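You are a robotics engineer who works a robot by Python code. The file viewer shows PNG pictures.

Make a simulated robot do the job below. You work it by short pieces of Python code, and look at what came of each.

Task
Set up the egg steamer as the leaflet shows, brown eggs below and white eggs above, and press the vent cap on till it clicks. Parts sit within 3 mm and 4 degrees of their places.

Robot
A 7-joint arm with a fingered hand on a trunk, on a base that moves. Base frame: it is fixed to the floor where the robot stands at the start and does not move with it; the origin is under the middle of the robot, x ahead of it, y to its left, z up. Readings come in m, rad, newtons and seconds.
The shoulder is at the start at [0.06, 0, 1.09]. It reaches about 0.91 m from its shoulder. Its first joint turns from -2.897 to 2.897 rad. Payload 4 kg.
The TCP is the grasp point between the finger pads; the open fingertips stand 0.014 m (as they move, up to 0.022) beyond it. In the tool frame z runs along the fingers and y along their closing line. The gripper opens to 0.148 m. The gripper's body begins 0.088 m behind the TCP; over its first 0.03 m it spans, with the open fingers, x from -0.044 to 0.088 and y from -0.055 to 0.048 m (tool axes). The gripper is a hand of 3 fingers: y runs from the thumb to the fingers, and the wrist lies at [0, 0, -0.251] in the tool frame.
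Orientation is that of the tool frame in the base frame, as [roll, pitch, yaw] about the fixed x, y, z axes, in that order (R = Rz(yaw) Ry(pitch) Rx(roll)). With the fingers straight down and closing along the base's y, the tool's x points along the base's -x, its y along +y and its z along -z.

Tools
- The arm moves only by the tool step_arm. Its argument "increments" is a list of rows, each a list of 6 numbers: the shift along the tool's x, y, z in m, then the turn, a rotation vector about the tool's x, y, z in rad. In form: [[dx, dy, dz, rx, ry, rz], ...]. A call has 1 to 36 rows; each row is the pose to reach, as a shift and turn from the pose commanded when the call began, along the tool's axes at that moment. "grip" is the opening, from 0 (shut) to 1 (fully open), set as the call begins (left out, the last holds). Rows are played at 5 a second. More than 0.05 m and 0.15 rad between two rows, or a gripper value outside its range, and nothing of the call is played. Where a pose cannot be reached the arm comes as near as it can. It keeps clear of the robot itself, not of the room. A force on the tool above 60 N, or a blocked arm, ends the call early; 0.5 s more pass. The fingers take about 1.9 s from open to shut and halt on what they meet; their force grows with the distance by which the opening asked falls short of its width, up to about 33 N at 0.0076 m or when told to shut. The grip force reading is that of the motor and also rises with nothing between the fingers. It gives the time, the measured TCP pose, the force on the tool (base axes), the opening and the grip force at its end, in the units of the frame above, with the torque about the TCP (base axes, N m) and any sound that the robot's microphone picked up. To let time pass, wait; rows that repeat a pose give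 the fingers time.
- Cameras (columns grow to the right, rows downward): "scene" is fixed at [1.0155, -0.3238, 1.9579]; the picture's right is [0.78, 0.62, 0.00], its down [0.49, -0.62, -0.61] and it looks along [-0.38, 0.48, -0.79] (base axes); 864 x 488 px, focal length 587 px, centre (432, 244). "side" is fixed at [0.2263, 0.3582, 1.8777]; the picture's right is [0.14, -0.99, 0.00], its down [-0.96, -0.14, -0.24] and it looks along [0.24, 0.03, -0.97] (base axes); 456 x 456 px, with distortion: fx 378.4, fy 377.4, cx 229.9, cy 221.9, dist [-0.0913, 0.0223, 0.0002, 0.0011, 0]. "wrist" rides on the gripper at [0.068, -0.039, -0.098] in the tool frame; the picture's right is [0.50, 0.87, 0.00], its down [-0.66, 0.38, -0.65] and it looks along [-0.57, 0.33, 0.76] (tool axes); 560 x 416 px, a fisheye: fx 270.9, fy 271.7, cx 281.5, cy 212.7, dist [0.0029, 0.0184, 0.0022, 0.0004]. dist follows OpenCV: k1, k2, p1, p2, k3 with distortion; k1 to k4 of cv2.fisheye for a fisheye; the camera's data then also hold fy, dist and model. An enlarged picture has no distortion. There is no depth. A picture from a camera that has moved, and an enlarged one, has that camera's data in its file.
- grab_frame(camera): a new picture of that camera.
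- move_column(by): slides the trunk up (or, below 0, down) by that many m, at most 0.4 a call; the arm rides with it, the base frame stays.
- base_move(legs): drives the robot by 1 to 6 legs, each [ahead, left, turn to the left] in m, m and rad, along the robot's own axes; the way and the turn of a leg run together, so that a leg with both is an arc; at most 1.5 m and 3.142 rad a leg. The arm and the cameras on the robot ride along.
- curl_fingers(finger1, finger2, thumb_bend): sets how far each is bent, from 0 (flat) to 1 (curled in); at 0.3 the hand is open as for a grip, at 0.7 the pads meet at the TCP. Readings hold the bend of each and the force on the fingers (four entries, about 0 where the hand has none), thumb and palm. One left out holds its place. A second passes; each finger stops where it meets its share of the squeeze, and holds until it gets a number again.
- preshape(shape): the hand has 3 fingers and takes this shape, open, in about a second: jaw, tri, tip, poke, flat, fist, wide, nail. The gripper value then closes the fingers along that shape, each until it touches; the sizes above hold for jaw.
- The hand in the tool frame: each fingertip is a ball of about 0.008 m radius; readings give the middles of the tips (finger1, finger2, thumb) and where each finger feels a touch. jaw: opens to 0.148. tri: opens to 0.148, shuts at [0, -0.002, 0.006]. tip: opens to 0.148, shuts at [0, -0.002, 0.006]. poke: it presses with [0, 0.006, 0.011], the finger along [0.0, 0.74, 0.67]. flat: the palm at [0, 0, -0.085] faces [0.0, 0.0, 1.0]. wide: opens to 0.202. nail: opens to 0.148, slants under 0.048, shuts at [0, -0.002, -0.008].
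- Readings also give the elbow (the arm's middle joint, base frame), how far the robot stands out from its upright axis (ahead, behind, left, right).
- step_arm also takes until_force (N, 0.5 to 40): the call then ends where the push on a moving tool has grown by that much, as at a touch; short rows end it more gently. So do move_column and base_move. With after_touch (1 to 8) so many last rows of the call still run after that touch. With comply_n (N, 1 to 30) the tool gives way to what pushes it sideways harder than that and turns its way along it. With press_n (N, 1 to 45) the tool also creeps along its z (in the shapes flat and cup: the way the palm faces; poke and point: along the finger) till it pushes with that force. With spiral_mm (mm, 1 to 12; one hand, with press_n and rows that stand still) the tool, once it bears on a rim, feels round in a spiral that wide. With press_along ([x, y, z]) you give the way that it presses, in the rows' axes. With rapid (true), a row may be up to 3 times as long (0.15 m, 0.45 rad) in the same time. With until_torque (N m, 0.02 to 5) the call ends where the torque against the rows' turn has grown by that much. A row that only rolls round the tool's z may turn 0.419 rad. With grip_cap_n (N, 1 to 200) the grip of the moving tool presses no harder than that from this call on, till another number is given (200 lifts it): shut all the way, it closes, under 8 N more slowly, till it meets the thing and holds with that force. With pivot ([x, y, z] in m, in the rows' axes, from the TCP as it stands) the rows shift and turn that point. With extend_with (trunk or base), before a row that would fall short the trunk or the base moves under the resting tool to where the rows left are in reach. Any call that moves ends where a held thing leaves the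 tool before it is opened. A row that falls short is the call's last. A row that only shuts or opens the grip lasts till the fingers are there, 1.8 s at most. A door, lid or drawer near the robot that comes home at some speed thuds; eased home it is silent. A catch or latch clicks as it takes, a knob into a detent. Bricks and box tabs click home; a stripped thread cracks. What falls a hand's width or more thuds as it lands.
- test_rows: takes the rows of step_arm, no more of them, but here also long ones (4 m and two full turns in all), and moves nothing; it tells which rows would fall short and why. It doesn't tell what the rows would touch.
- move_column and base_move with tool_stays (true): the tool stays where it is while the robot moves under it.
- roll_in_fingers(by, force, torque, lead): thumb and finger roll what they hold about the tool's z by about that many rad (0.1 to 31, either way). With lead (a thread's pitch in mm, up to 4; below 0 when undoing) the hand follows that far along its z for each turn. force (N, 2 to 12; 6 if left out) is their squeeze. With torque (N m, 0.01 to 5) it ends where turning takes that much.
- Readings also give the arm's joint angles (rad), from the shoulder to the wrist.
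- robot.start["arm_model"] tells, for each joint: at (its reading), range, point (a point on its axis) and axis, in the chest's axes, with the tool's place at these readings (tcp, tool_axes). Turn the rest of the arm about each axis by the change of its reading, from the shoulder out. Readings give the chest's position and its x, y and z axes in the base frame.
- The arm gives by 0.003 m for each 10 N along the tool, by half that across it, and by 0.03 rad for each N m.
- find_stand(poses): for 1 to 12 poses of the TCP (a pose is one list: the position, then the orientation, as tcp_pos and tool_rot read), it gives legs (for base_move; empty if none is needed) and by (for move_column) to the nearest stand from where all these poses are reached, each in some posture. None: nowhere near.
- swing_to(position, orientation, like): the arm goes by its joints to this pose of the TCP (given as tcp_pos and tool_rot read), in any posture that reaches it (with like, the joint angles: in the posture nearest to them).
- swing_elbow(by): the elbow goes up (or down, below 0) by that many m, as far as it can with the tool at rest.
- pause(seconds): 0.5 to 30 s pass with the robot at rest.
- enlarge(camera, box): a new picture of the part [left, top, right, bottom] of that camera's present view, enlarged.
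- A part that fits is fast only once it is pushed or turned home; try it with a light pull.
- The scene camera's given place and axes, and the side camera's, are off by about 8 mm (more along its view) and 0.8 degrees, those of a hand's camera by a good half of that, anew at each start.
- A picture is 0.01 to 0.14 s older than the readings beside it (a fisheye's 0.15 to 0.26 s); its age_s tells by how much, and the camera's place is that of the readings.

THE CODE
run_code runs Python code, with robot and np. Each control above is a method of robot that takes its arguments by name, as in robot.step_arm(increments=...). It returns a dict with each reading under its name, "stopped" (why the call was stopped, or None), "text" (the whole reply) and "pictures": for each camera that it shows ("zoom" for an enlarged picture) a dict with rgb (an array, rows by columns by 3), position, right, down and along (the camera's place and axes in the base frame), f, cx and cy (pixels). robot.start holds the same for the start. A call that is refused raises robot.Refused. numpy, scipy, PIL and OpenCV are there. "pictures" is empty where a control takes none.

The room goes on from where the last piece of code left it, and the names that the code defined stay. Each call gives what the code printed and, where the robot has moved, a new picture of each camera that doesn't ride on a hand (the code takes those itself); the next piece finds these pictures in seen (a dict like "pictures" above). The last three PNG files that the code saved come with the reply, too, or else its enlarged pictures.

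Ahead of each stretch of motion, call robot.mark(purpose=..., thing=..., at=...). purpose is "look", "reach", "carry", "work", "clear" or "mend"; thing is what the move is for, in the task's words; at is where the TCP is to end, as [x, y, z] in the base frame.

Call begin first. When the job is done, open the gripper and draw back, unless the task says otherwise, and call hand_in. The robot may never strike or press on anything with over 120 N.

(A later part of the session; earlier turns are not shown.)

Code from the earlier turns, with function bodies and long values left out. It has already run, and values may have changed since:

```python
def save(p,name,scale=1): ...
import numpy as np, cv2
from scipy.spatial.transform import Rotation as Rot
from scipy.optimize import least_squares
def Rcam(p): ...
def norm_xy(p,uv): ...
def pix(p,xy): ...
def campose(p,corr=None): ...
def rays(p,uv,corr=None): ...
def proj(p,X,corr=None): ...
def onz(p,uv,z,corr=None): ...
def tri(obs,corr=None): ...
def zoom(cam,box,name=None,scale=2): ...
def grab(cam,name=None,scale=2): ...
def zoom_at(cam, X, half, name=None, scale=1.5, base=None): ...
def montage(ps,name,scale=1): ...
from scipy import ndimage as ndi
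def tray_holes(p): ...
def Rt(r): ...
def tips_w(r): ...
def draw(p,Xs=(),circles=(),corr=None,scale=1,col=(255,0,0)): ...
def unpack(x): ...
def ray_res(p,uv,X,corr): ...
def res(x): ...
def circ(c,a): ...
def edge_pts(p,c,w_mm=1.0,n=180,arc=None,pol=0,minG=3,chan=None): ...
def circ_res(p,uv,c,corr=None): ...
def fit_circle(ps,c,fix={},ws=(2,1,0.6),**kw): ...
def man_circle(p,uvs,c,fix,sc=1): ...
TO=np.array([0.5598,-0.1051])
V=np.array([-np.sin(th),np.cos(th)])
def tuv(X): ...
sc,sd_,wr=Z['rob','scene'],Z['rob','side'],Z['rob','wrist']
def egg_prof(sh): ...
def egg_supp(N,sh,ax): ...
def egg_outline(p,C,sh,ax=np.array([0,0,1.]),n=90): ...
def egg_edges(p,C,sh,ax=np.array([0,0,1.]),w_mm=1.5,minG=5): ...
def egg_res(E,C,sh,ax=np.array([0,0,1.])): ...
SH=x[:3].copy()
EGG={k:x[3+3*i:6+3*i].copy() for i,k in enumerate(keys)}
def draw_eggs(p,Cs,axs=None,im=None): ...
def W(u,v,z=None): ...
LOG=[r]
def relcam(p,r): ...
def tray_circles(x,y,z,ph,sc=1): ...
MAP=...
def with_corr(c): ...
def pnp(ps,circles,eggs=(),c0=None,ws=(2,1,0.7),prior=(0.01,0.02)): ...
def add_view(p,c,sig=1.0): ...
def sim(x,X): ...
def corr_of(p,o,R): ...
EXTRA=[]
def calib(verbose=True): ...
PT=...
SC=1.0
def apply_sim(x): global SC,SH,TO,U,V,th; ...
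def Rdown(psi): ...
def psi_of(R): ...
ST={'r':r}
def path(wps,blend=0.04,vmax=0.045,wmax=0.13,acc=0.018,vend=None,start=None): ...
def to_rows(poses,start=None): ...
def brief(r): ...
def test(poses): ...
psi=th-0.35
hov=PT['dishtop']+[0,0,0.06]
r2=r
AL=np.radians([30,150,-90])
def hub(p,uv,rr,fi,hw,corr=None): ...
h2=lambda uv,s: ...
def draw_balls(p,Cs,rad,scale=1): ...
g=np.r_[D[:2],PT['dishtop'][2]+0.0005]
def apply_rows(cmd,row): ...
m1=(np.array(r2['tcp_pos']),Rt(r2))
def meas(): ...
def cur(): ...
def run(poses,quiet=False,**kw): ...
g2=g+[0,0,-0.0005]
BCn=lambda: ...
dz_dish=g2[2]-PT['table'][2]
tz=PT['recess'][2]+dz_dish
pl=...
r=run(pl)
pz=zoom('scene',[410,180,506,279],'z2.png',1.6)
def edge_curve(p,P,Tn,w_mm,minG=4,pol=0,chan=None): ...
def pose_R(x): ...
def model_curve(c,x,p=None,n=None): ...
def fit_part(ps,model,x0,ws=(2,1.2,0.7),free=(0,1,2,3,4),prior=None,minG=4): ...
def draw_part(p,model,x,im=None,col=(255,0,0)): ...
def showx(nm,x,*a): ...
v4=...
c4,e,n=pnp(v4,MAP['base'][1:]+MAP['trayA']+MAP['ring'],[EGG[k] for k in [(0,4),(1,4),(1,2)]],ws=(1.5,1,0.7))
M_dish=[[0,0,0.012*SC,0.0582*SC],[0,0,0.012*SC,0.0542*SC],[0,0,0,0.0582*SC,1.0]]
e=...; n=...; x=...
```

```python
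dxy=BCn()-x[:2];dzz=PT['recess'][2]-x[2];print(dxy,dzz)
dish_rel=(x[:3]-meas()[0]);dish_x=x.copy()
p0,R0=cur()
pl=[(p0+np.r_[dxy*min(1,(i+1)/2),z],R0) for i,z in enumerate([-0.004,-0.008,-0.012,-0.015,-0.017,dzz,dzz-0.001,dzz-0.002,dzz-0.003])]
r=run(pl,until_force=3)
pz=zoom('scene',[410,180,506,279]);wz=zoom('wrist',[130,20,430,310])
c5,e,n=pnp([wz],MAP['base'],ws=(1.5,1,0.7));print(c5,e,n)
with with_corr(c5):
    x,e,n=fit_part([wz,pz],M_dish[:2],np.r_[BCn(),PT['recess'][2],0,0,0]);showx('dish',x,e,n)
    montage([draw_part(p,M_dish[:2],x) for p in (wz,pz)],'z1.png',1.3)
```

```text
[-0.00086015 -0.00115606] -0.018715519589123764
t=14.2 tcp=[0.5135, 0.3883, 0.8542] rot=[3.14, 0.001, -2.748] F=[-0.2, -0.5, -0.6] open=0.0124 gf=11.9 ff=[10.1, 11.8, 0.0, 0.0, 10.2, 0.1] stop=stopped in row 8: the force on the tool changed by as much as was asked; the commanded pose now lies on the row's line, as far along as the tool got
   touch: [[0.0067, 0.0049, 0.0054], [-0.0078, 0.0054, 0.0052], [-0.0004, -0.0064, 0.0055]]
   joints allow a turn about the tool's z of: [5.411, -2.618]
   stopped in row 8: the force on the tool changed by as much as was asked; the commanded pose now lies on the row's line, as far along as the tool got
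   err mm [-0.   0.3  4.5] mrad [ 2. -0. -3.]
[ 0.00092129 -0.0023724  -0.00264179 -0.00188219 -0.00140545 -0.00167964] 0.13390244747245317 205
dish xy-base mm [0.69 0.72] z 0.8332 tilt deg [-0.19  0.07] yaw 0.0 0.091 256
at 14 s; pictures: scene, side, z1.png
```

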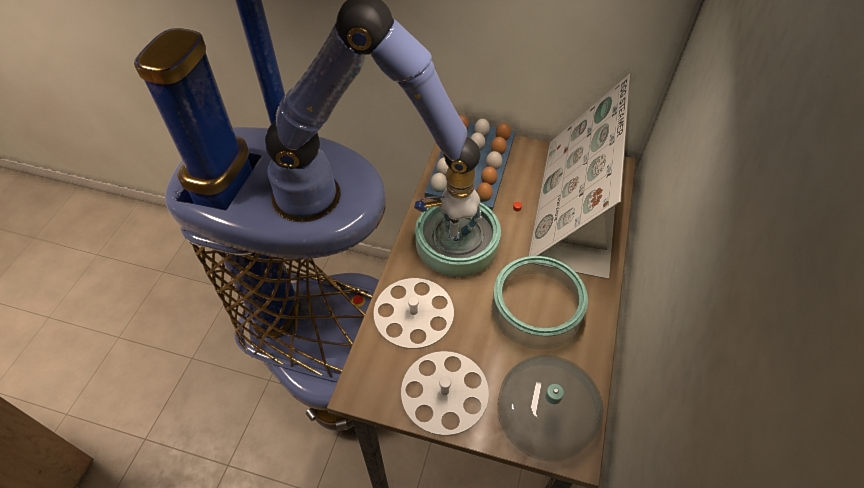

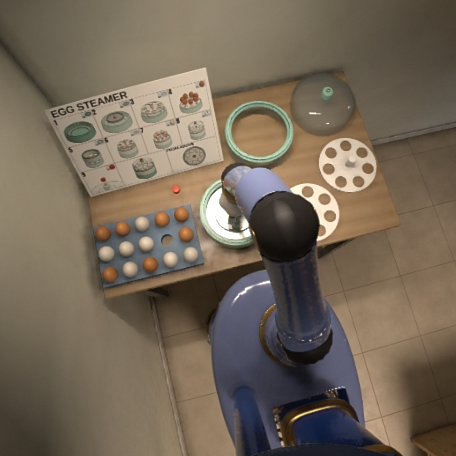

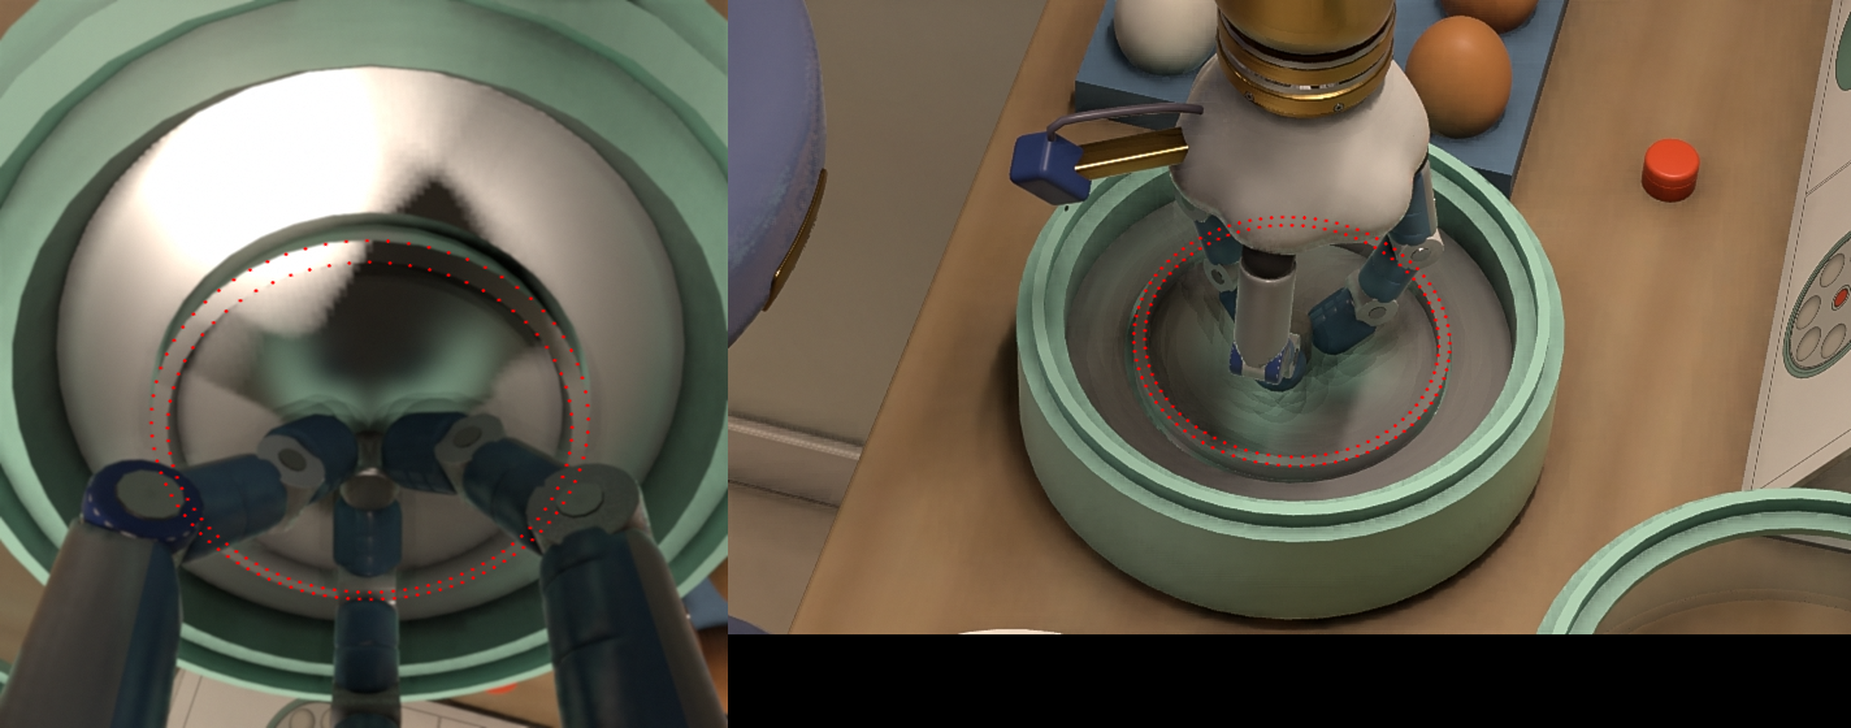

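```python
def grasp_center(r):
    t=np.array(r['fingertips']);A=2*(t[1:,:2]-t[0,:2]);b=(t[1:,:2]**2).sum(1)-(t[0,:2]**2).sum()
    c=np.r_[np.linalg.solve(A,b),t[:,2].mean()];return np.array(r['tcp_pos'])+Rt(r)@c,c,np.linalg.norm(t[0,:2]-c[:2])
TIES=[]
def add_tie(Xmap,Xrob,s=(0.0007,0.0007,1.)):
    k='tie%d'%len(TIES);PT[k]=np.array(Xmap,float);TIES.append(k);Xrob=np.array(Xrob,float)
    EXTRA.append(lambda x,k=k,Xrob=Xrob,s=np.array(s):(sim(x,PT[k])-Xrob)/s)
add_tie(x[:3]+pose_R(x)@[0,0,0.015],grasp_center(r)[0])
add_tie(dish_x[:3]+pose_R(dish_x)@[0,0,0.015],grasp_center(LOG[-2])[0])
xs=calib();apply_sim(xs)
robot.mark(purpose='clear',thing='water dish',at=[*map(float,BCn()),0.92])
p0,R0=cur()
psiT=psi+0.25
A=MAP['trayA'][0];gA=np.r_[A[:2],PT['Atop'][2]-0.020+0.006]
pl=[(p0,R0)]+path([(np.r_[p0[:2],0.925],None),(np.r_[A[:2],0.925],Rdown(psiT)),(np.r_[A[:2],0.885],None)],blend=[0.04,0.035])
n1=5
robot.mark(purpose='reach',thing='lower egg tray',at=list(map(float,gA)))
r=run(pl,grip=0.26);print(len(pl))
w=grab('wrist','z1.png')
```

```text
sim [-1.7  -0.07  0.64  1.52 -1.9 ] +- [0.49 0.49 3.08 1.23 1.07]
handeye [ 1.43 -2.88 -3.31 -0.45  2.36 -4.95] +- [0.57 2.03 2.35 0.6  0.99 1.1 ]
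[[-0.  -1.1  0.6 -0.2 -1.2 -0.4]
 [-0.3 -1.4 -1.  -0.3 -1.5  0.4]
 [-0.3 -0.1 -0.4  0.1  1.   0.4]
 [ 0.7  2.4  0.7  0.4  1.7 -0.6]]
[ 0.5 -1.  -0.8 -0.1  0.5 -0.9 -0.1 -0.4  0.9 -1.  -0.8 -0.8 -0.4 -0.
 -0.8  0.  -0.2 -0.9  0.3  0.8 -0.   0.4 -0.9 -0. ]
t=17.9 tcp=[0.5557, 0.174, 0.8847] rot=[-3.14, -0.001, -2.842] F=[-0.2, -0.2, -0.3] open=0.0381 gf=0.1 ff=[0.0, 0.0, 0.0, 0.0, 0.0, 0.1] stop=None
   joints allow a turn about the tool's z of: [5.934, -2.094]
   err mm [ 1.   0.  -0.3] mrad [-2.  0.  3.]
11
at 18 s; pictures: scene, side, z1.png
```

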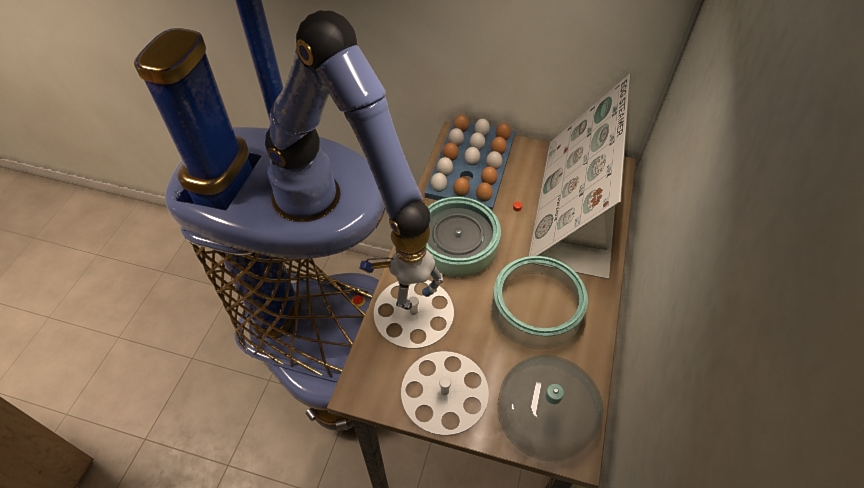

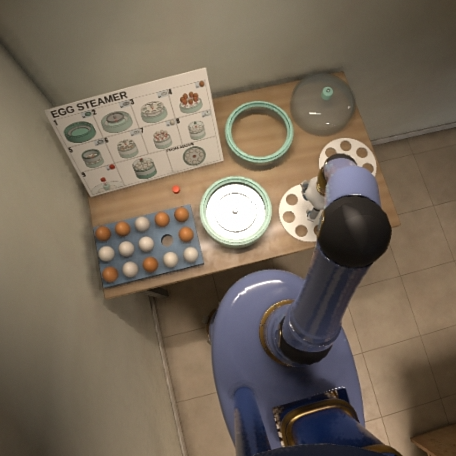

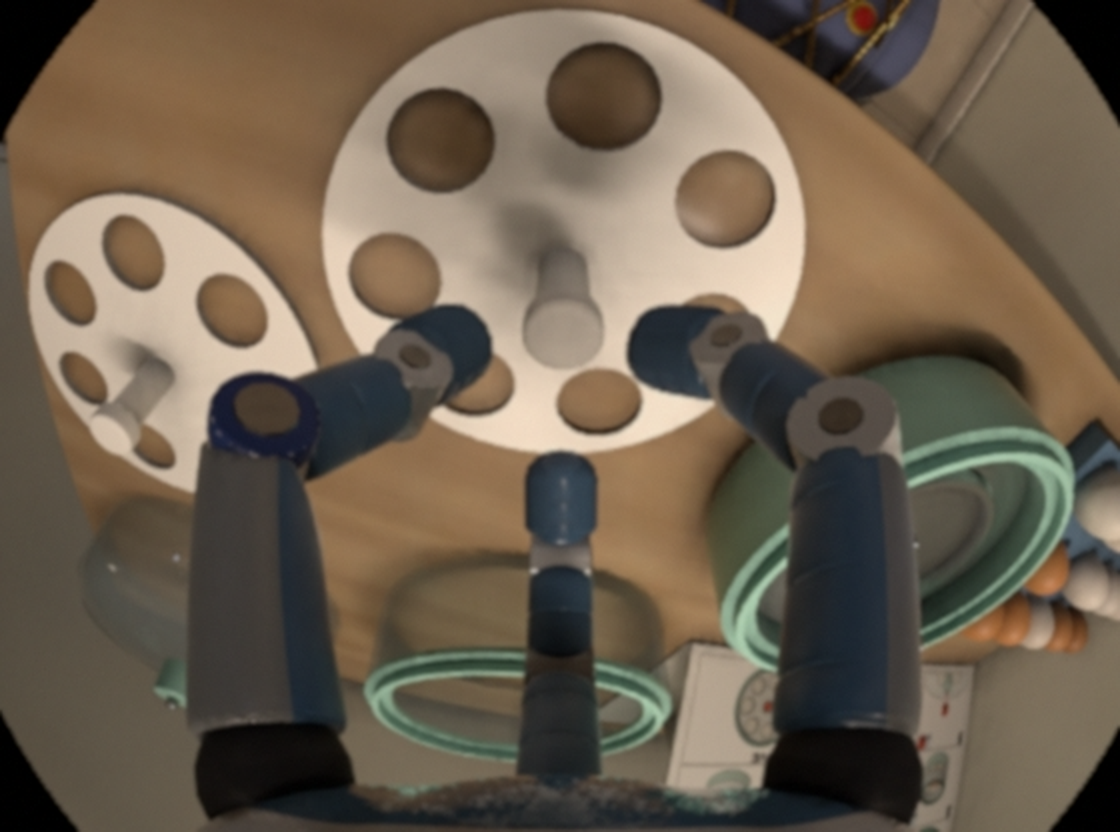

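```python
v=[zoom('wrist',[155,0,410,235]),zoom('wrist',[10,90,165,250]),zoom('wrist',[345,170,545,345])]
c,e,n=pnp(v,MAP['trayA']+MAP['trayB']+MAP['base'][1:],ws=(1.5,1,0.7));print(c,e,n)
add_view(v[0],c);xs=calib(False);print(xs*1000);apply_sim(xs)
pz=zoom('scene',[410,195,506,279]);pd=zoom('side',[196,172,276,252])
x,e,n=fit_part([pz,pd],M_dish[:2],np.r_[BCn(),PT['recess'][2],0,0,0]);showx('dish',x,e,n)
A=MAP['trayA'][0];gA=np.r_[A[:2],PT['Atop'][2]-0.020+0.006]
r=run(path([(gA,Rdown(psiT))]))
r=run([cur()]*1,grip=0.0,grip_cap_n=14);print(r['fingertips'],grasp_center(r))
w=grab('wrist','z1.png')
```

```text
[ 0.00110735 -0.00399442 -0.00407645 -0.00033313  0.00315519 -0.00443394] 0.12336905799556139 867
[-0.08170899  0.08877788  0.04584786  0.16558766 -0.18383543  1.46748349
 -3.05626005 -3.43135259 -0.43018723  2.62481367 -4.96898341]
dish xy-base mm [0.48 1.05] z 0.8337 tilt deg [-0.25  0.02] yaw 0.0 0.103 279
t=19.2 tcp=[0.5553, 0.1743, 0.8379] rot=[-3.139, -0.001, -2.841] F=[-0.2, 0.6, -0.8] open=0.0381 gf=0.0 ff=[0.0, 0.0, 0.0, 0.0, 0.1, 0.1] stop=None
   joints allow a turn about the tool's z of: [6.109, -2.094]
   err mm [ 0.6  0.2 -0.1] mrad [-3.  0.  4.]
t=20.7 tcp=[0.5555, 0.1743, 0.8377] rot=[-3.139, -0.001, -2.842] F=[0.4, -0.5, 1.1] open=0.0108 gf=10.1 ff=[7.7, 7.8, 0.1, 0.0, 8.4, 0.0] stop=None
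   mean force: [-0.04, -0.12, 0.28]
   touch: [[0.0075, 0.0038, 0.0051], [-0.0079, 0.0046, 0.0049], [0.0002, -0.0085, 0.0055]]
   joints allow a turn about the tool's z of: [6.109, -2.094]
   err mm [ 0.8  0.2 -0.3] mrad [-3.  0.  3.]
[[0.0099, 0.0067, 0.0045], [-0.0106, 0.0055, 0.0054], [-0.0001, -0.0117, 0.0049]] (array([0.55545297, 0.17444418, 0.83276626]), array([-2.55202629e-06,  1.64430449e-04,  4.93333333e-03]), np.float64(0.01186483063462671))
at 21 s; pictures: scene, side, z1.png
```

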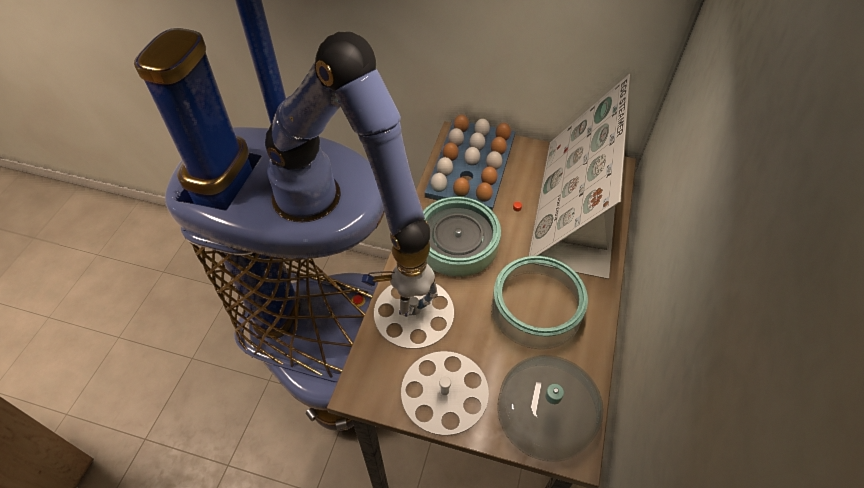

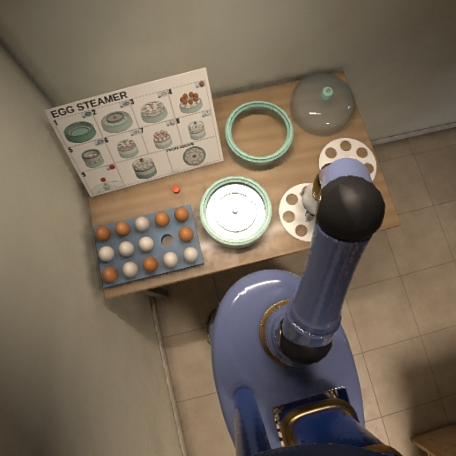

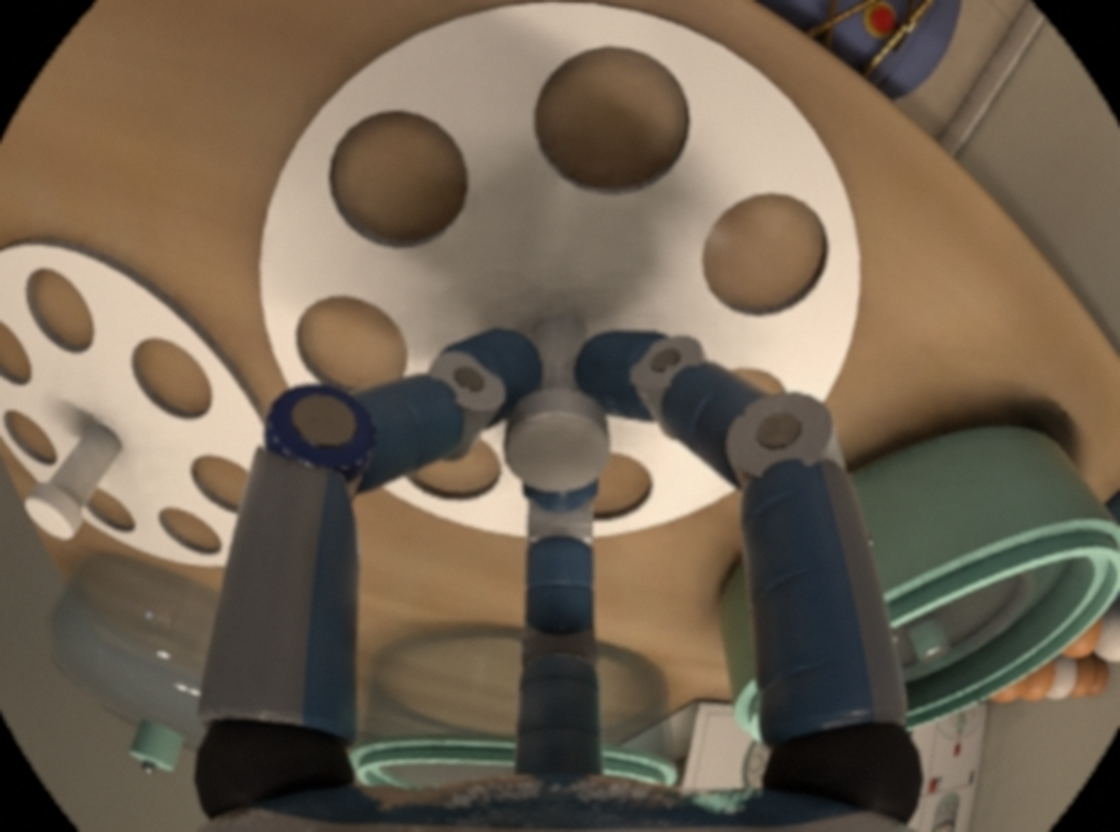

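```python
trayA0=MAP.pop('trayA');MAP.pop('dish',None)
dzT=meas()[0][2]-trayA0[0][2]   # TCP above tray top
ledge=MAP['base'][3][2];lip=MAP['base'][1][2];TT=0.0042
print(ledge,lip,dzT)
robot.mark(purpose='carry',thing='lower egg tray',at=[*map(float,BCn()),float(ledge+TT+dzT)])
p0,R0=cur();zc=0.94
pl=path([(np.r_[p0[:2],zc],None),(np.r_[BCn(),zc],None),(np.r_[BCn(),lip+0.009+TT+dzT],None)],blend=[0.04,0.025],vmax=0.04,acc=0.014)
r=run(pl);print(len(pl))
ph0=np.arctan2(*(trayA0[1][:2]-trayA0[0][:2])[::-1])
M_tray=[list(c) for c in tray_circles(0,0,0,0,SC)]
def wrist_views(boxes): return [zoom('wrist',b) for b in boxes]
v=wrist_views([[120,0,440,290],[440,100,560,320],[0,130,130,330]]);pz=zoom('scene',[410,180,506,279]);pd=zoom('side',[196,172,276,252])
w=grab('wrist','z2.png')
x,e,n=fit_part([pz],M_tray,np.r_[meas()[0]-[0,0,dzT],0,0,ph0]);showx('tray scene',x,e,n)
x,e,n=fit_part([v[0]],M_tray,x);showx('tray wrist',x,e,n)
x,e,n=fit_part([pz,pd],M_tray,x);showx('tray scene+side',x,e,n)
x,e,n=fit_part([pz,pd,v[0]],M_tray,x);showx('tray all',x,e,n)
montage([draw_part(p,M_tray,x,draw(p,circles=MAP['base'][1:],col=(0,0,255))) for p in (v[0],pz,pd)],'z1.png')
```

```text
0.8589453484975765 0.8669891149230748 0.031340381927139616
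t=23.6 tcp=[0.5118, 0.3898, 0.9107] rot=[-3.139, -0.001, -2.842] F=[0.2, 0.3, -1.3] open=0.0113 gf=13.3 ff=[11.1, 11.7, 0.0, 0.1, 11.9, 0.0] stop=None
   touch: [[0.0064, 0.004, 0.0055], [-0.0079, 0.0043, 0.0049], [0.0003, -0.0091, 0.0049]]
   joints allow a turn about the tool's z of: [5.411, -2.618]
   err mm [-0.8  0.8 -0.8] mrad [-3.  0.  3.]
12
tray scene xy-base mm [-0.36  1.33] z 0.8794 tilt deg [ 0.3  -0.07] yaw 10.1 0.116 346
tray wrist xy-base mm [0.24 1.72] z 0.8791 tilt deg [ 0.3  -0.13] yaw 10.1 0.116 305
tray scene+side xy-base mm [-0.06  0.84] z 0.8801 tilt deg [ 0.24 -0.13] yaw 10.1 0.118 557
tray all xy-base mm [-0.09  0.95] z 0.8799 tilt deg [ 0.24 -0.08] yaw 10.1 0.131 794
at 24 s; pictures: scene, side, z2.png, z1.png
```

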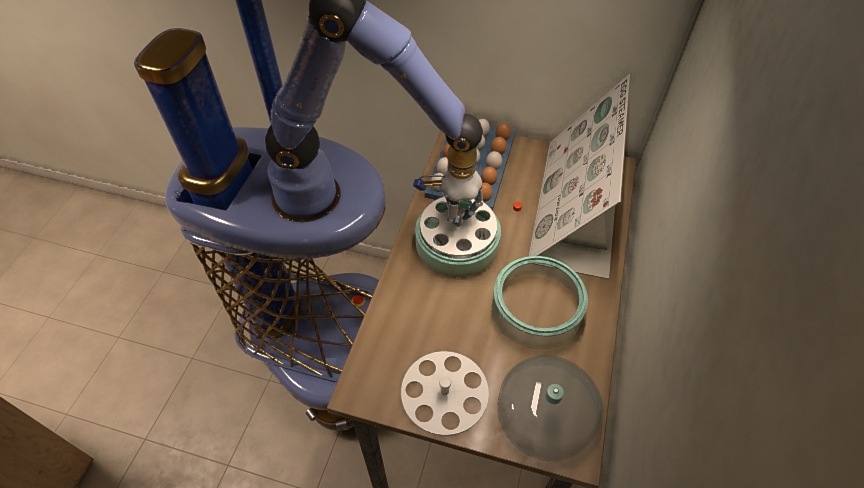

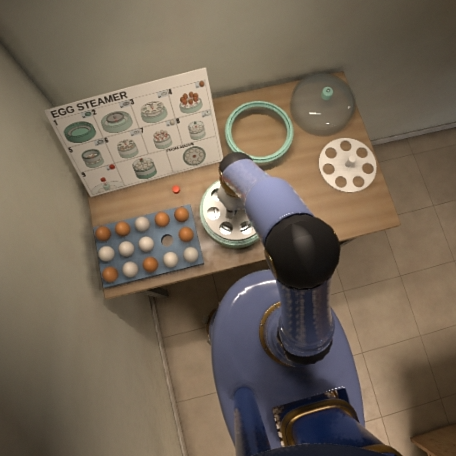

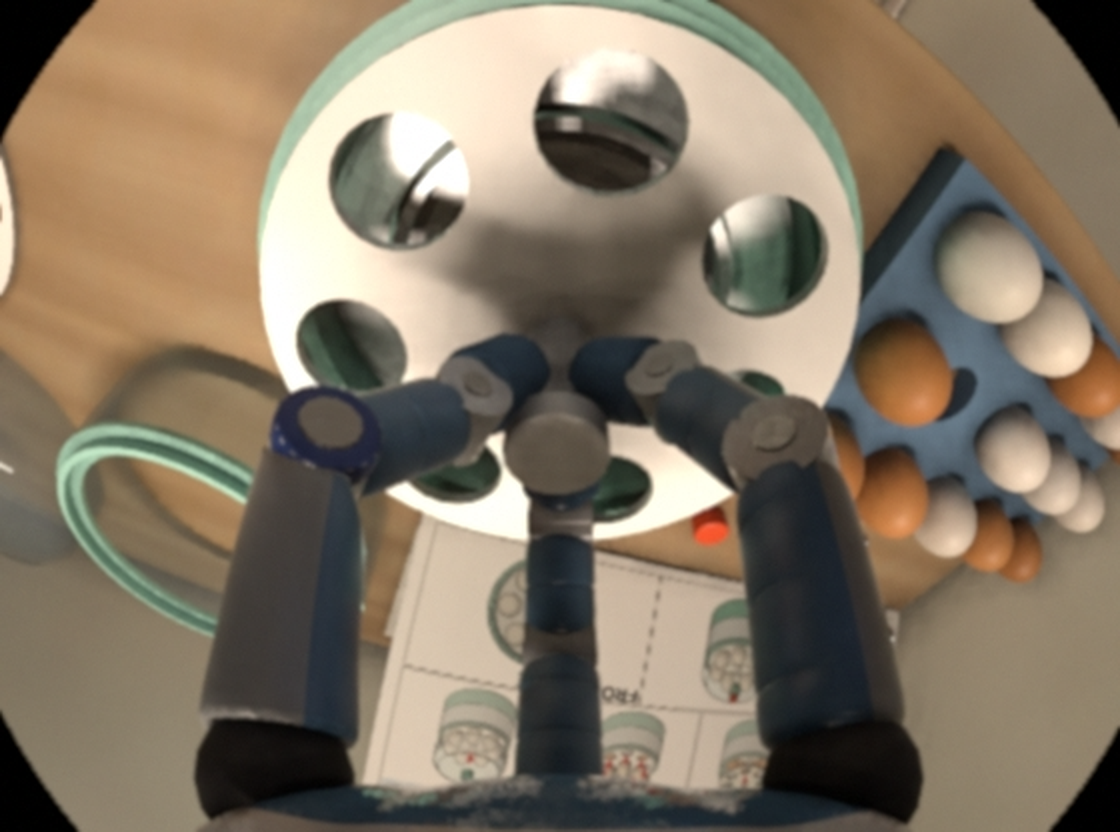

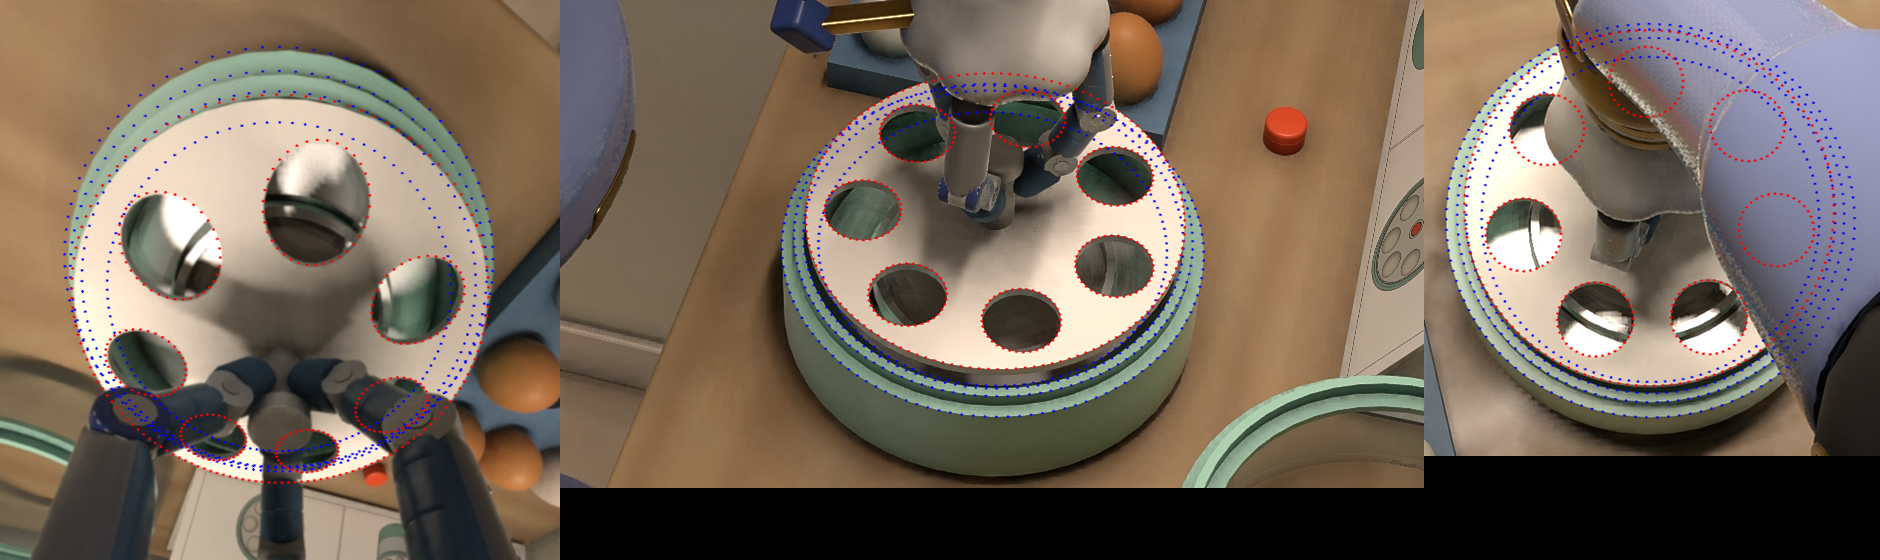

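```python
def lower(dxy,dz,R=None,force=3,over=0.003,**kw):
    p0,R0=cur();R=R0 if R is None else R
    zs=[];z=0
    while z>dz+0.0045: z-=0.004;zs.append(z)
    while z>dz-over+1e-4: z=max(z-0.0015,dz-over);zs.append(z)
    rv=Rot.from_matrix(R@R0.T).as_rotvec()
    pl=[(p0+np.r_[np.array(dxy)*min(1,(i+1)/1),z],Rot.from_rotvec(rv*min(1,(i+1)/2)).as_matrix()@R0) for i,z in enumerate(zs)]
    r=run(pl,until_force=force,**kw)
    if r['stopped']: ST['cmd']=(np.r_[pl[-1][0][:2],meas()[0][2]],R)
    return r
x,e,n=fit_part([pz,pd],M_tray,x)
add_tie(x[:3]+pose_R(x)@[0,0,dzT-0.005],grasp_center(r)[0])
r=lower(BCn()-x[:2],ledge+TT-x[2])
pz=zoom('scene',[410,180,506,279]);pd=zoom('side',[196,172,276,252])
x,e,n=fit_part([pz,pd],M_tray,np.r_[BCn(),meas()[0][2]-dzT,0,0,x[5]]);showx('tray',x,e,n,'want z',ledge+TT)
montage([pz,pd],'z1.png',1.3)
```

```text
t=25.2 tcp=[0.5128, 0.3889, 0.8957] rot=[-3.14, -0.001, -2.842] F=[-1.2, -0.9, 0.3] open=0.0109 gf=13.9 ff=[11.5, 10.7, 0.1, 0.0, 12.0, 0.0] stop=stopped in row 6: the force on the tool changed by as much as was asked; the commanded pose now lies on the row's line, as far along as the tool got
   touch: [[0.0063, 0.0034, 0.0063], [-0.0096, 0.004, 0.0073], [-0.0007, -0.0082, 0.0045]]
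   joints allow a turn about the tool's z of: [5.411, -2.618]
   stopped in row 6: the force on the tool changed by as much as was asked; the commanded pose now lies on the row's line, as far along as the tool got
   err mm [0.1 0.7 4.1] mrad [-2.  0.  3.]
tray xy-base mm [ 0.62 -0.52] z 0.8643 tilt deg [-0.05 -0.27] yaw 10.1 0.219 526 want z 0.8631453484975765
at 25 s; pictures: scene, side, z1.png
```

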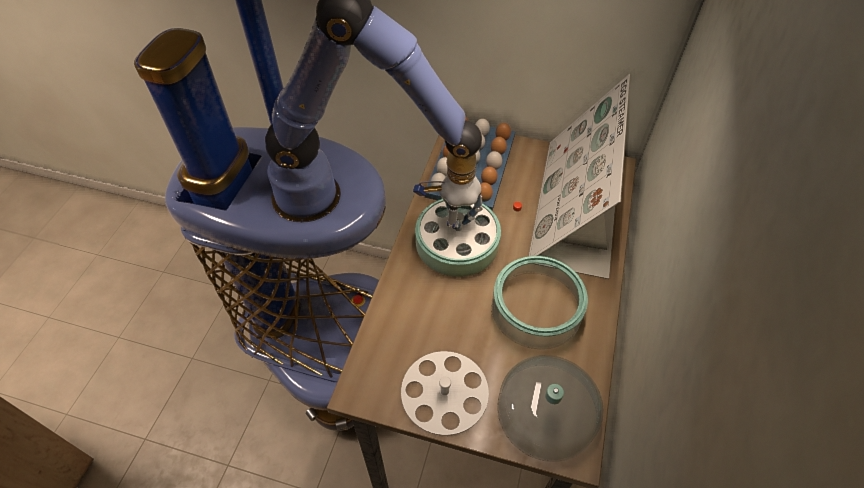

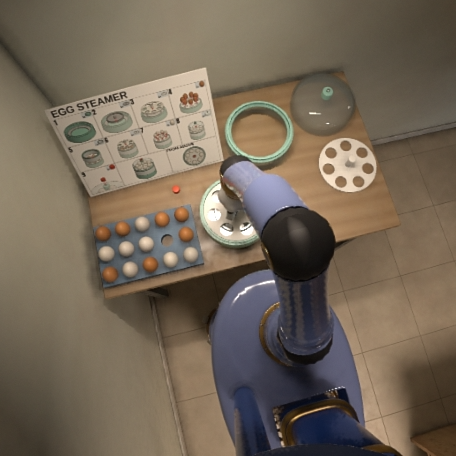

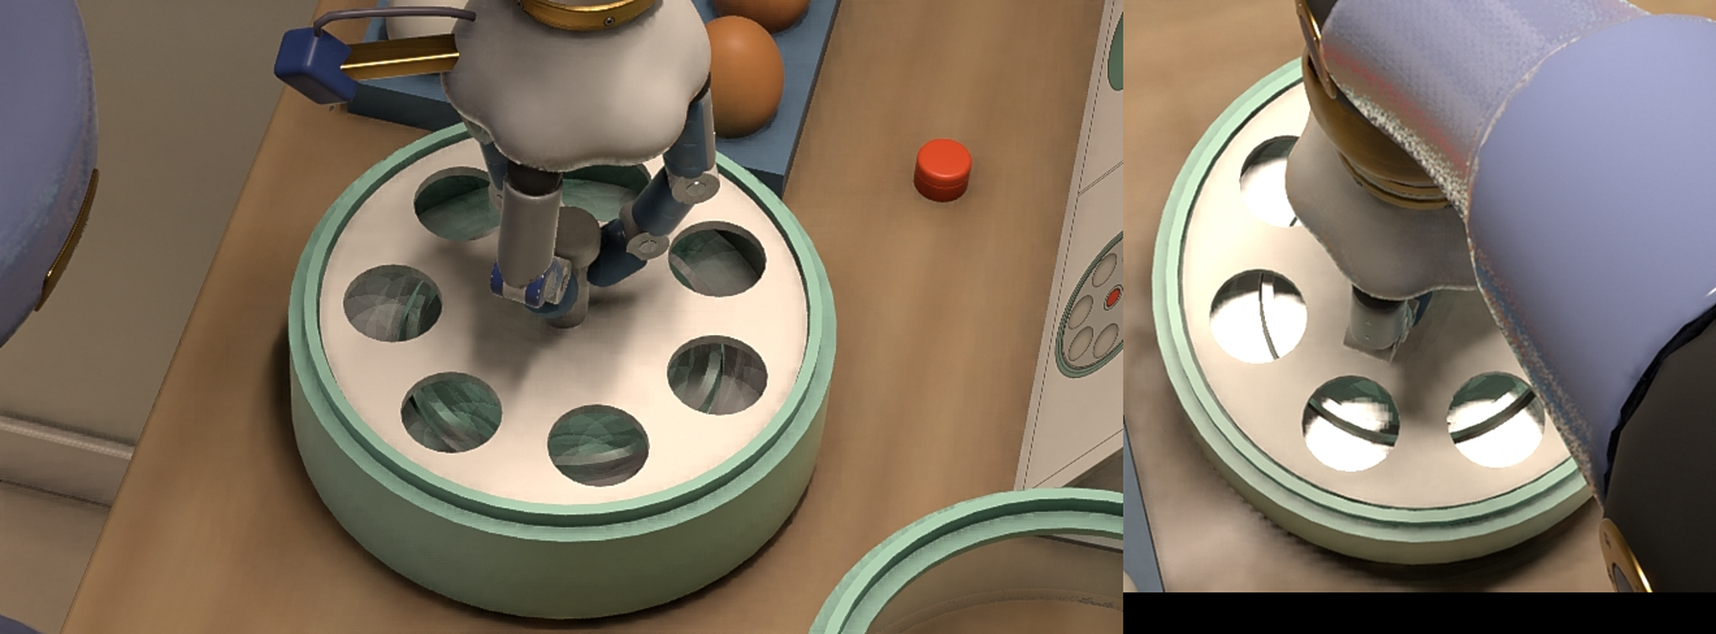

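```python
xs=calib(False);print((xs*1000).round(2));apply_sim(xs)
cs_=zoom('scene',[590,0,740,190],'z1.png',1.6);cd_=zoom('side',[0,20,110,130],'z2.png',2);cb=zoom('side',[120,280,200,400],'z3.png',2)
```

```text
[-0.2   0.1   0.04  0.1  -0.1   1.66 -3.08 -3.47 -0.43  2.69 -5.04]
at 25 s; pictures: z1.png, z2.png, z3.png
```

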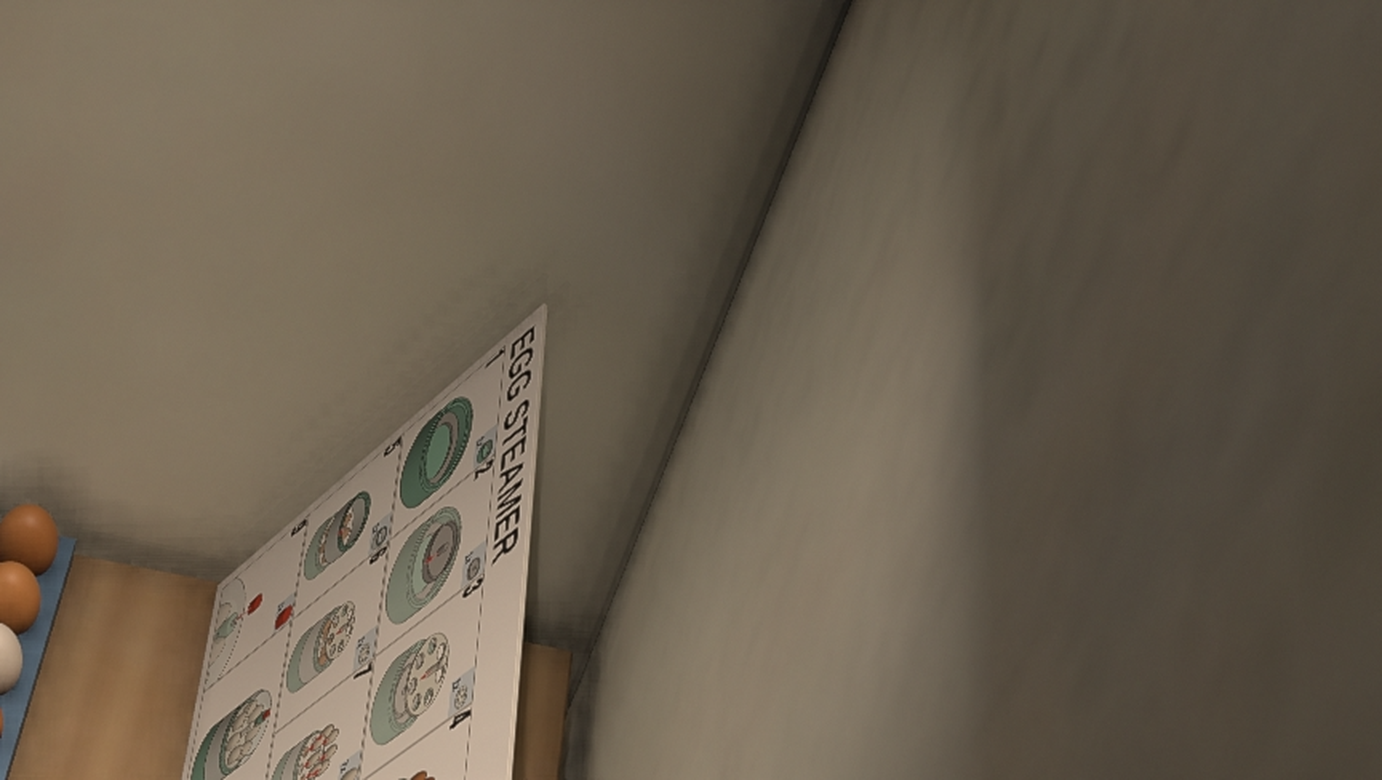

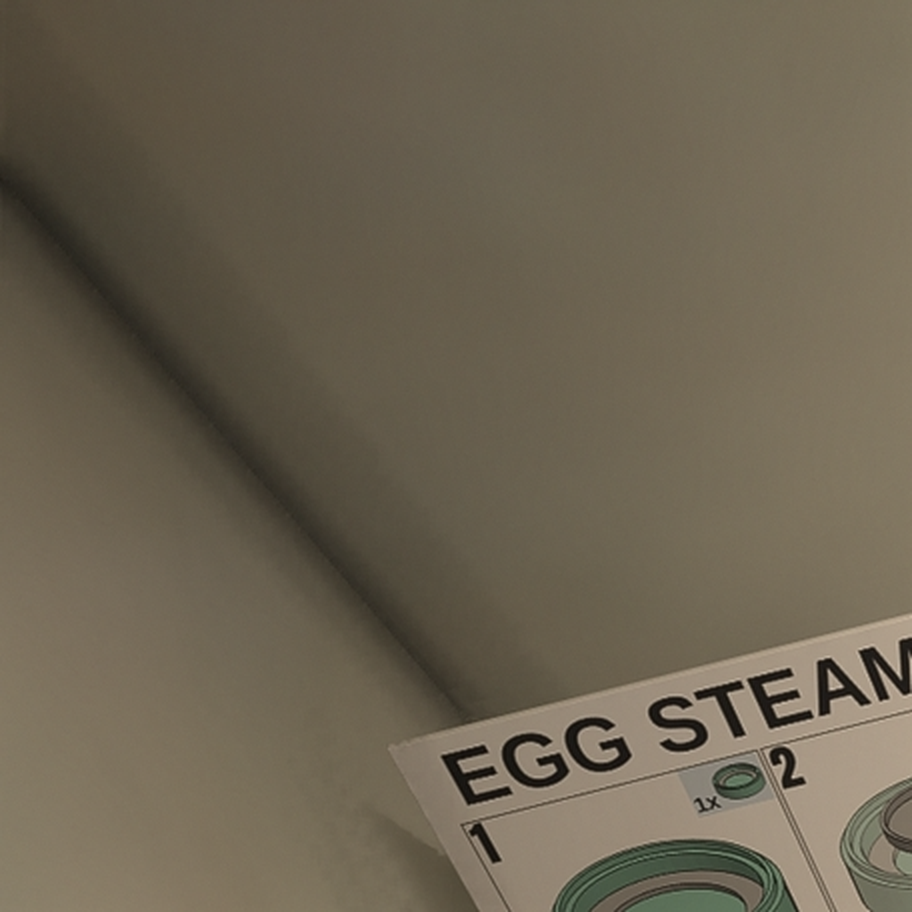

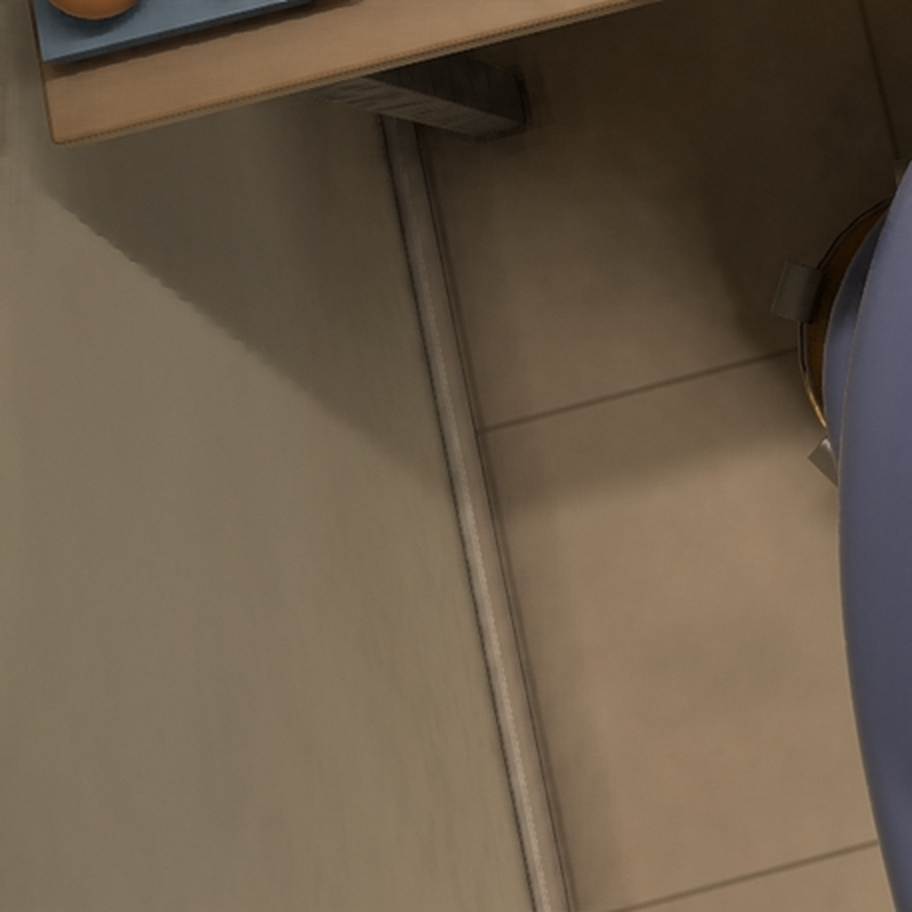

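```python
def line2(p,uvs):
    o,d=rays(p,uvs);a=d[:,:2]/np.linalg.norm(d[:,:2],axis=1)[:,None];print(np.degrees(np.arctan2(a[:,1],a[:,0])));return o[:2],a.mean(0)
o1,d1=line2(cs_,h2([(850,2),(745,265),(650,508),(572,700)],1.6));o2,d2=line2(cd_,h2([(10,190),(135,333),(290,516),(460,714)],2))
t=np.linalg.solve(np.c_[d1,-d2],o2-o1);Cn=o1+t[0]*d1;print(Cn,tuv(np.r_[Cn,0]))
print('baseboard foot',tuv(onz(cb,h2([(417,130),(476,432),(566,905)],2),0)))
print('egg',tuv(EGG[0,0]),tuv(EGG[2,0]),'table end',tuv(onz(cb,h2([(52,143),(40,62)],2),PT['table'][2])))
print('back wall floor side',tuv(onz(sd_,np.array([(865,168),(1135,108)])/2.5,0)),tuv(PT['lidpin']),tuv(MAP['ring'][0][:3]))
print(SH,SC,PT['table'],PT['cartonhole'],EGG[0,0])
```

```text
[102.7376932  102.75839354 102.73139627 102.78573706]
[50.27957226 50.23487896 50.25948156 50.24453474]
[0.72085434 0.95844628] [[0.5608 0.919  0.    ]]
baseboard foot [[ 0.0418  0.9057  0.    ]
 [-0.1579  0.9059  0.    ]
 [-0.451   0.9076  0.    ]]
egg [[0.0568 0.8589 0.8378]] [[0.1766 0.8592 0.8375]] table end [[-0.0019  0.8965  0.8023]
 [ 0.0297  0.896   0.8023]]
back wall floor side [[ 0.5507 -0.4263  0.    ]
 [ 0.5443 -0.9541  0.    ]] [[0.43   0.1194 0.9039]] [[0.3665 0.3479 0.865 ]]
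[0.02126408 0.02797198 0.03926916] 1.0116393085619197 [0.54885877 0.35418016 0.80225579] [0.402609   0.57105971 0.82137577] [0.279811   0.70737202 0.83780581]
at 25 s; pictures: none, as the robot has not moved
```

```python
WALLV=0.918
def finger_spheres(rho):
    out=[];d=rho-29
    for i,al in enumerate(AL):
        J=[(rho,6),(43.7+0.8*d,-10-0.15*d),(55+0.5*d,-43),(40,-92)] if i<2 else [(rho,6),(39.4+0.85*d,-14),(58+0.5*d,-45),(40,-92)]
        rad=[8.3,10,10.5 if i<2 else 12,10]
        for j in range(3):
            for t in np.linspace(0,1,7)[(j>0):]:
                r_=J[j][0]*(1-t)+J[j+1][0]*t;z=J[j][1]*(1-t)+J[j+1][1]*t
                rr=rad[j]*(1-t)+rad[j+1]*t if j else 8.3+1.7*min(1,t*2.5)
                out.append([r_*np.cos(al),r_*np.sin(al),z,rr])
    return np.array(out)/1000
BODY=np.array([[0,0,-0.11,0.049],[0,0,-0.15,0.04],[0,0,-0.19,0.046],[0,0,-0.251,0.052],[0.070,-0.040,-0.103,0.022]]+[[0.036*np.cos(a),0.036*np.sin(a),-0.103,0.02] for a in AL])
def egg_sdf(P,C):
    q=P-C;rr=np.hypot(q[:,0],q[:,1]);r_,z_=egg_prof(SH);r_,z_=r_[::4],z_[::4]
    d=np.sqrt((rr[:,None]-r_)**2+(q[:,2:3]-z_)**2).min(1)
    return np.where((rr/SH[0])**2+(q[:,2]/SH[1])**2<1,-d,d)
def cyl_sdf(P,xy,r_,ztop,zbot=-1):
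    a=np.hypot(P[:,0]-xy[0],P[:,1]-xy[1])-r_;b=np.maximum(P[:,2]-ztop,zbot-P[:,2])
    return np.hypot(np.maximum(a,0),np.maximum(b,0))+np.minimum(np.maximum(a,b),0)
def Rtilt(psi,tilt,az):  # hand's top leans toward world azimuth az
    return Rot.from_rotvec(tilt*np.array([-np.sin(az),np.cos(az),0])).as_matrix()@Rdown(psi)
def tcp_for(C,R,h): return C+[0,0,0]+R@np.array([0,0,-h-0.0055])
def swept(C,R,h,rhos=(29.5,33),ups=(0,0.005,0.012,0.025),body=True):
    S=np.vstack([finger_spheres(x) for x in rhos]+([BODY] if body else []));P=S[:,:3]@R.T+tcp_for(C,R,h)
    return np.vstack([P+[0,0,u] for u in ups]),np.tile(S[:,3],len(ups))
def clr_pick(k,R,h,others,detail=False):
    P,rr=swept(EGG[k],R,h);c={}
    c['eggs']=min([(egg_sdf(P,EGG[o])-rr).min() for o in others if o!=k and np.linalg.norm(EGG[o]-EGG[k])<0.09]+[0.05])
    c['wall']=(WALLV-(P[:,:2]-TO)@V-rr).min()*0.5
    c['top']=(P[:,2]-rr-PT['cartonhole'][2]).min()
    return c if detail else min(c.values())
def holes(x): return [pose_R(x)@np.array(c[:3])+x[:3] for c in M_tray[1:]]
EH=0.0155
def clr_place(x,i,R,h,filled,detail=False):
    H=holes(x);C=H[i]+[0,0,EH];P,rr=swept(C,R,h,rhos=(29.5,32.5),body=False);c={}
    c['eggs']=min([(egg_sdf(P,H[j]+[0,0,EH])-rr).min() for j in filled if (j-i)%7 in (1,6)]+[0.05])
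    c['knob']=min((cyl_sdf(P,x[:2],0.0115,x[2]+0.046,x[2]+0.036)-rr).min(),(cyl_sdf(P,x[:2],0.0092,x[2]+0.046)-rr).min())
    rad=np.hypot(P[:,0]-x[0],P[:,1]-x[1]);a=np.maximum(np.abs(rad-0.0932)-0.0023,0);b=np.maximum(P[:,2]-x[2]-0.0042,0)
    c['lip']=min((np.hypot(a,b)-rr).min(),(P[:,2]-rr-x[2]).min())
    return c if detail else min(c.values())
xT=np.r_[BCn(),ledge+TT,0,0,x[5]]
inw=xT[5]+np.pi
for h in (0.004,0.007):
  for nm,fl in [('none',[]),('one(+1)',[1]),('two',[1,6])]:
    for fi,off in [('thumb in',270),('f2 in',30)]:
        res_=[(round(clr_place(xT,0,Rdown(inw+np.radians(t-off)),h,fl)*1000,1),t) for t in range(-60,61,4)]
        print(h,nm,fi,sorted(res_)[::-1][:4])
```

```text
0.004 none thumb in [(np.float64(6.5), 60), (np.float64(6.5), 56), (np.float64(6.5), 52), (np.float64(6.5), 48)]
0.004 none f2 in [(np.float64(6.5), 60), (np.float64(6.5), 56), (np.float64(6.5), 52), (np.float64(6.5), 48)]
0.004 one(+1) thumb in [(np.float64(5.5), -24), (np.float64(3.7), -28), (np.float64(2.5), 20), (np.float64(2.5), -20)]
0.004 one(+1) f2 in [(np.float64(5.1), -24), (np.float64(3.1), -28), (np.float64(1.8), 20), (np.float64(1.8), -20)]
0.004 two thumb in [(np.float64(2.5), 20), (np.float64(2.5), -20), (np.float64(0.1), 24), (np.float64(0.1), -24)]
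0.004 two f2 in [(np.float64(1.8), 20), (np.float64(1.8), -20), (np.float64(1.1), 24), (np.float64(0.1), -24)]
0.007 none thumb in [(np.float64(9.5), 60), (np.float64(9.5), 56), (np.float64(9.5), 52), (np.float64(9.5), 48)]
0.007 none f2 in [(np.float64(9.5), 60), (np.float64(9.5), 56), (np.float64(9.5), 52), (np.float64(9.5), 48)]
0.007 one(+1) thumb in [(np.float64(6.4), -24), (np.float64(4.5), -28), (np.float64(3.6), -20), (np.float64(3.5), 20)]
0.007 one(+1) f2 in [(np.float64(5.5), -24), (np.float64(3.8), -28), (np.float64(2.3), 20), (np.float64(2.3), -20)]
0.007 two thumb in [(np.float64(3.5), 20), (np.float64(3.5), -20), (np.float64(1.1), 16), (np.float64(1.1), -16)]
0.007 two f2 in [(np.float64(2.3), 20), (np.float64(2.3), -20), (np.float64(1.9), 24), (np.float64(1.0), -24)]
at 25 s; pictures: none, as the robot has not moved
```

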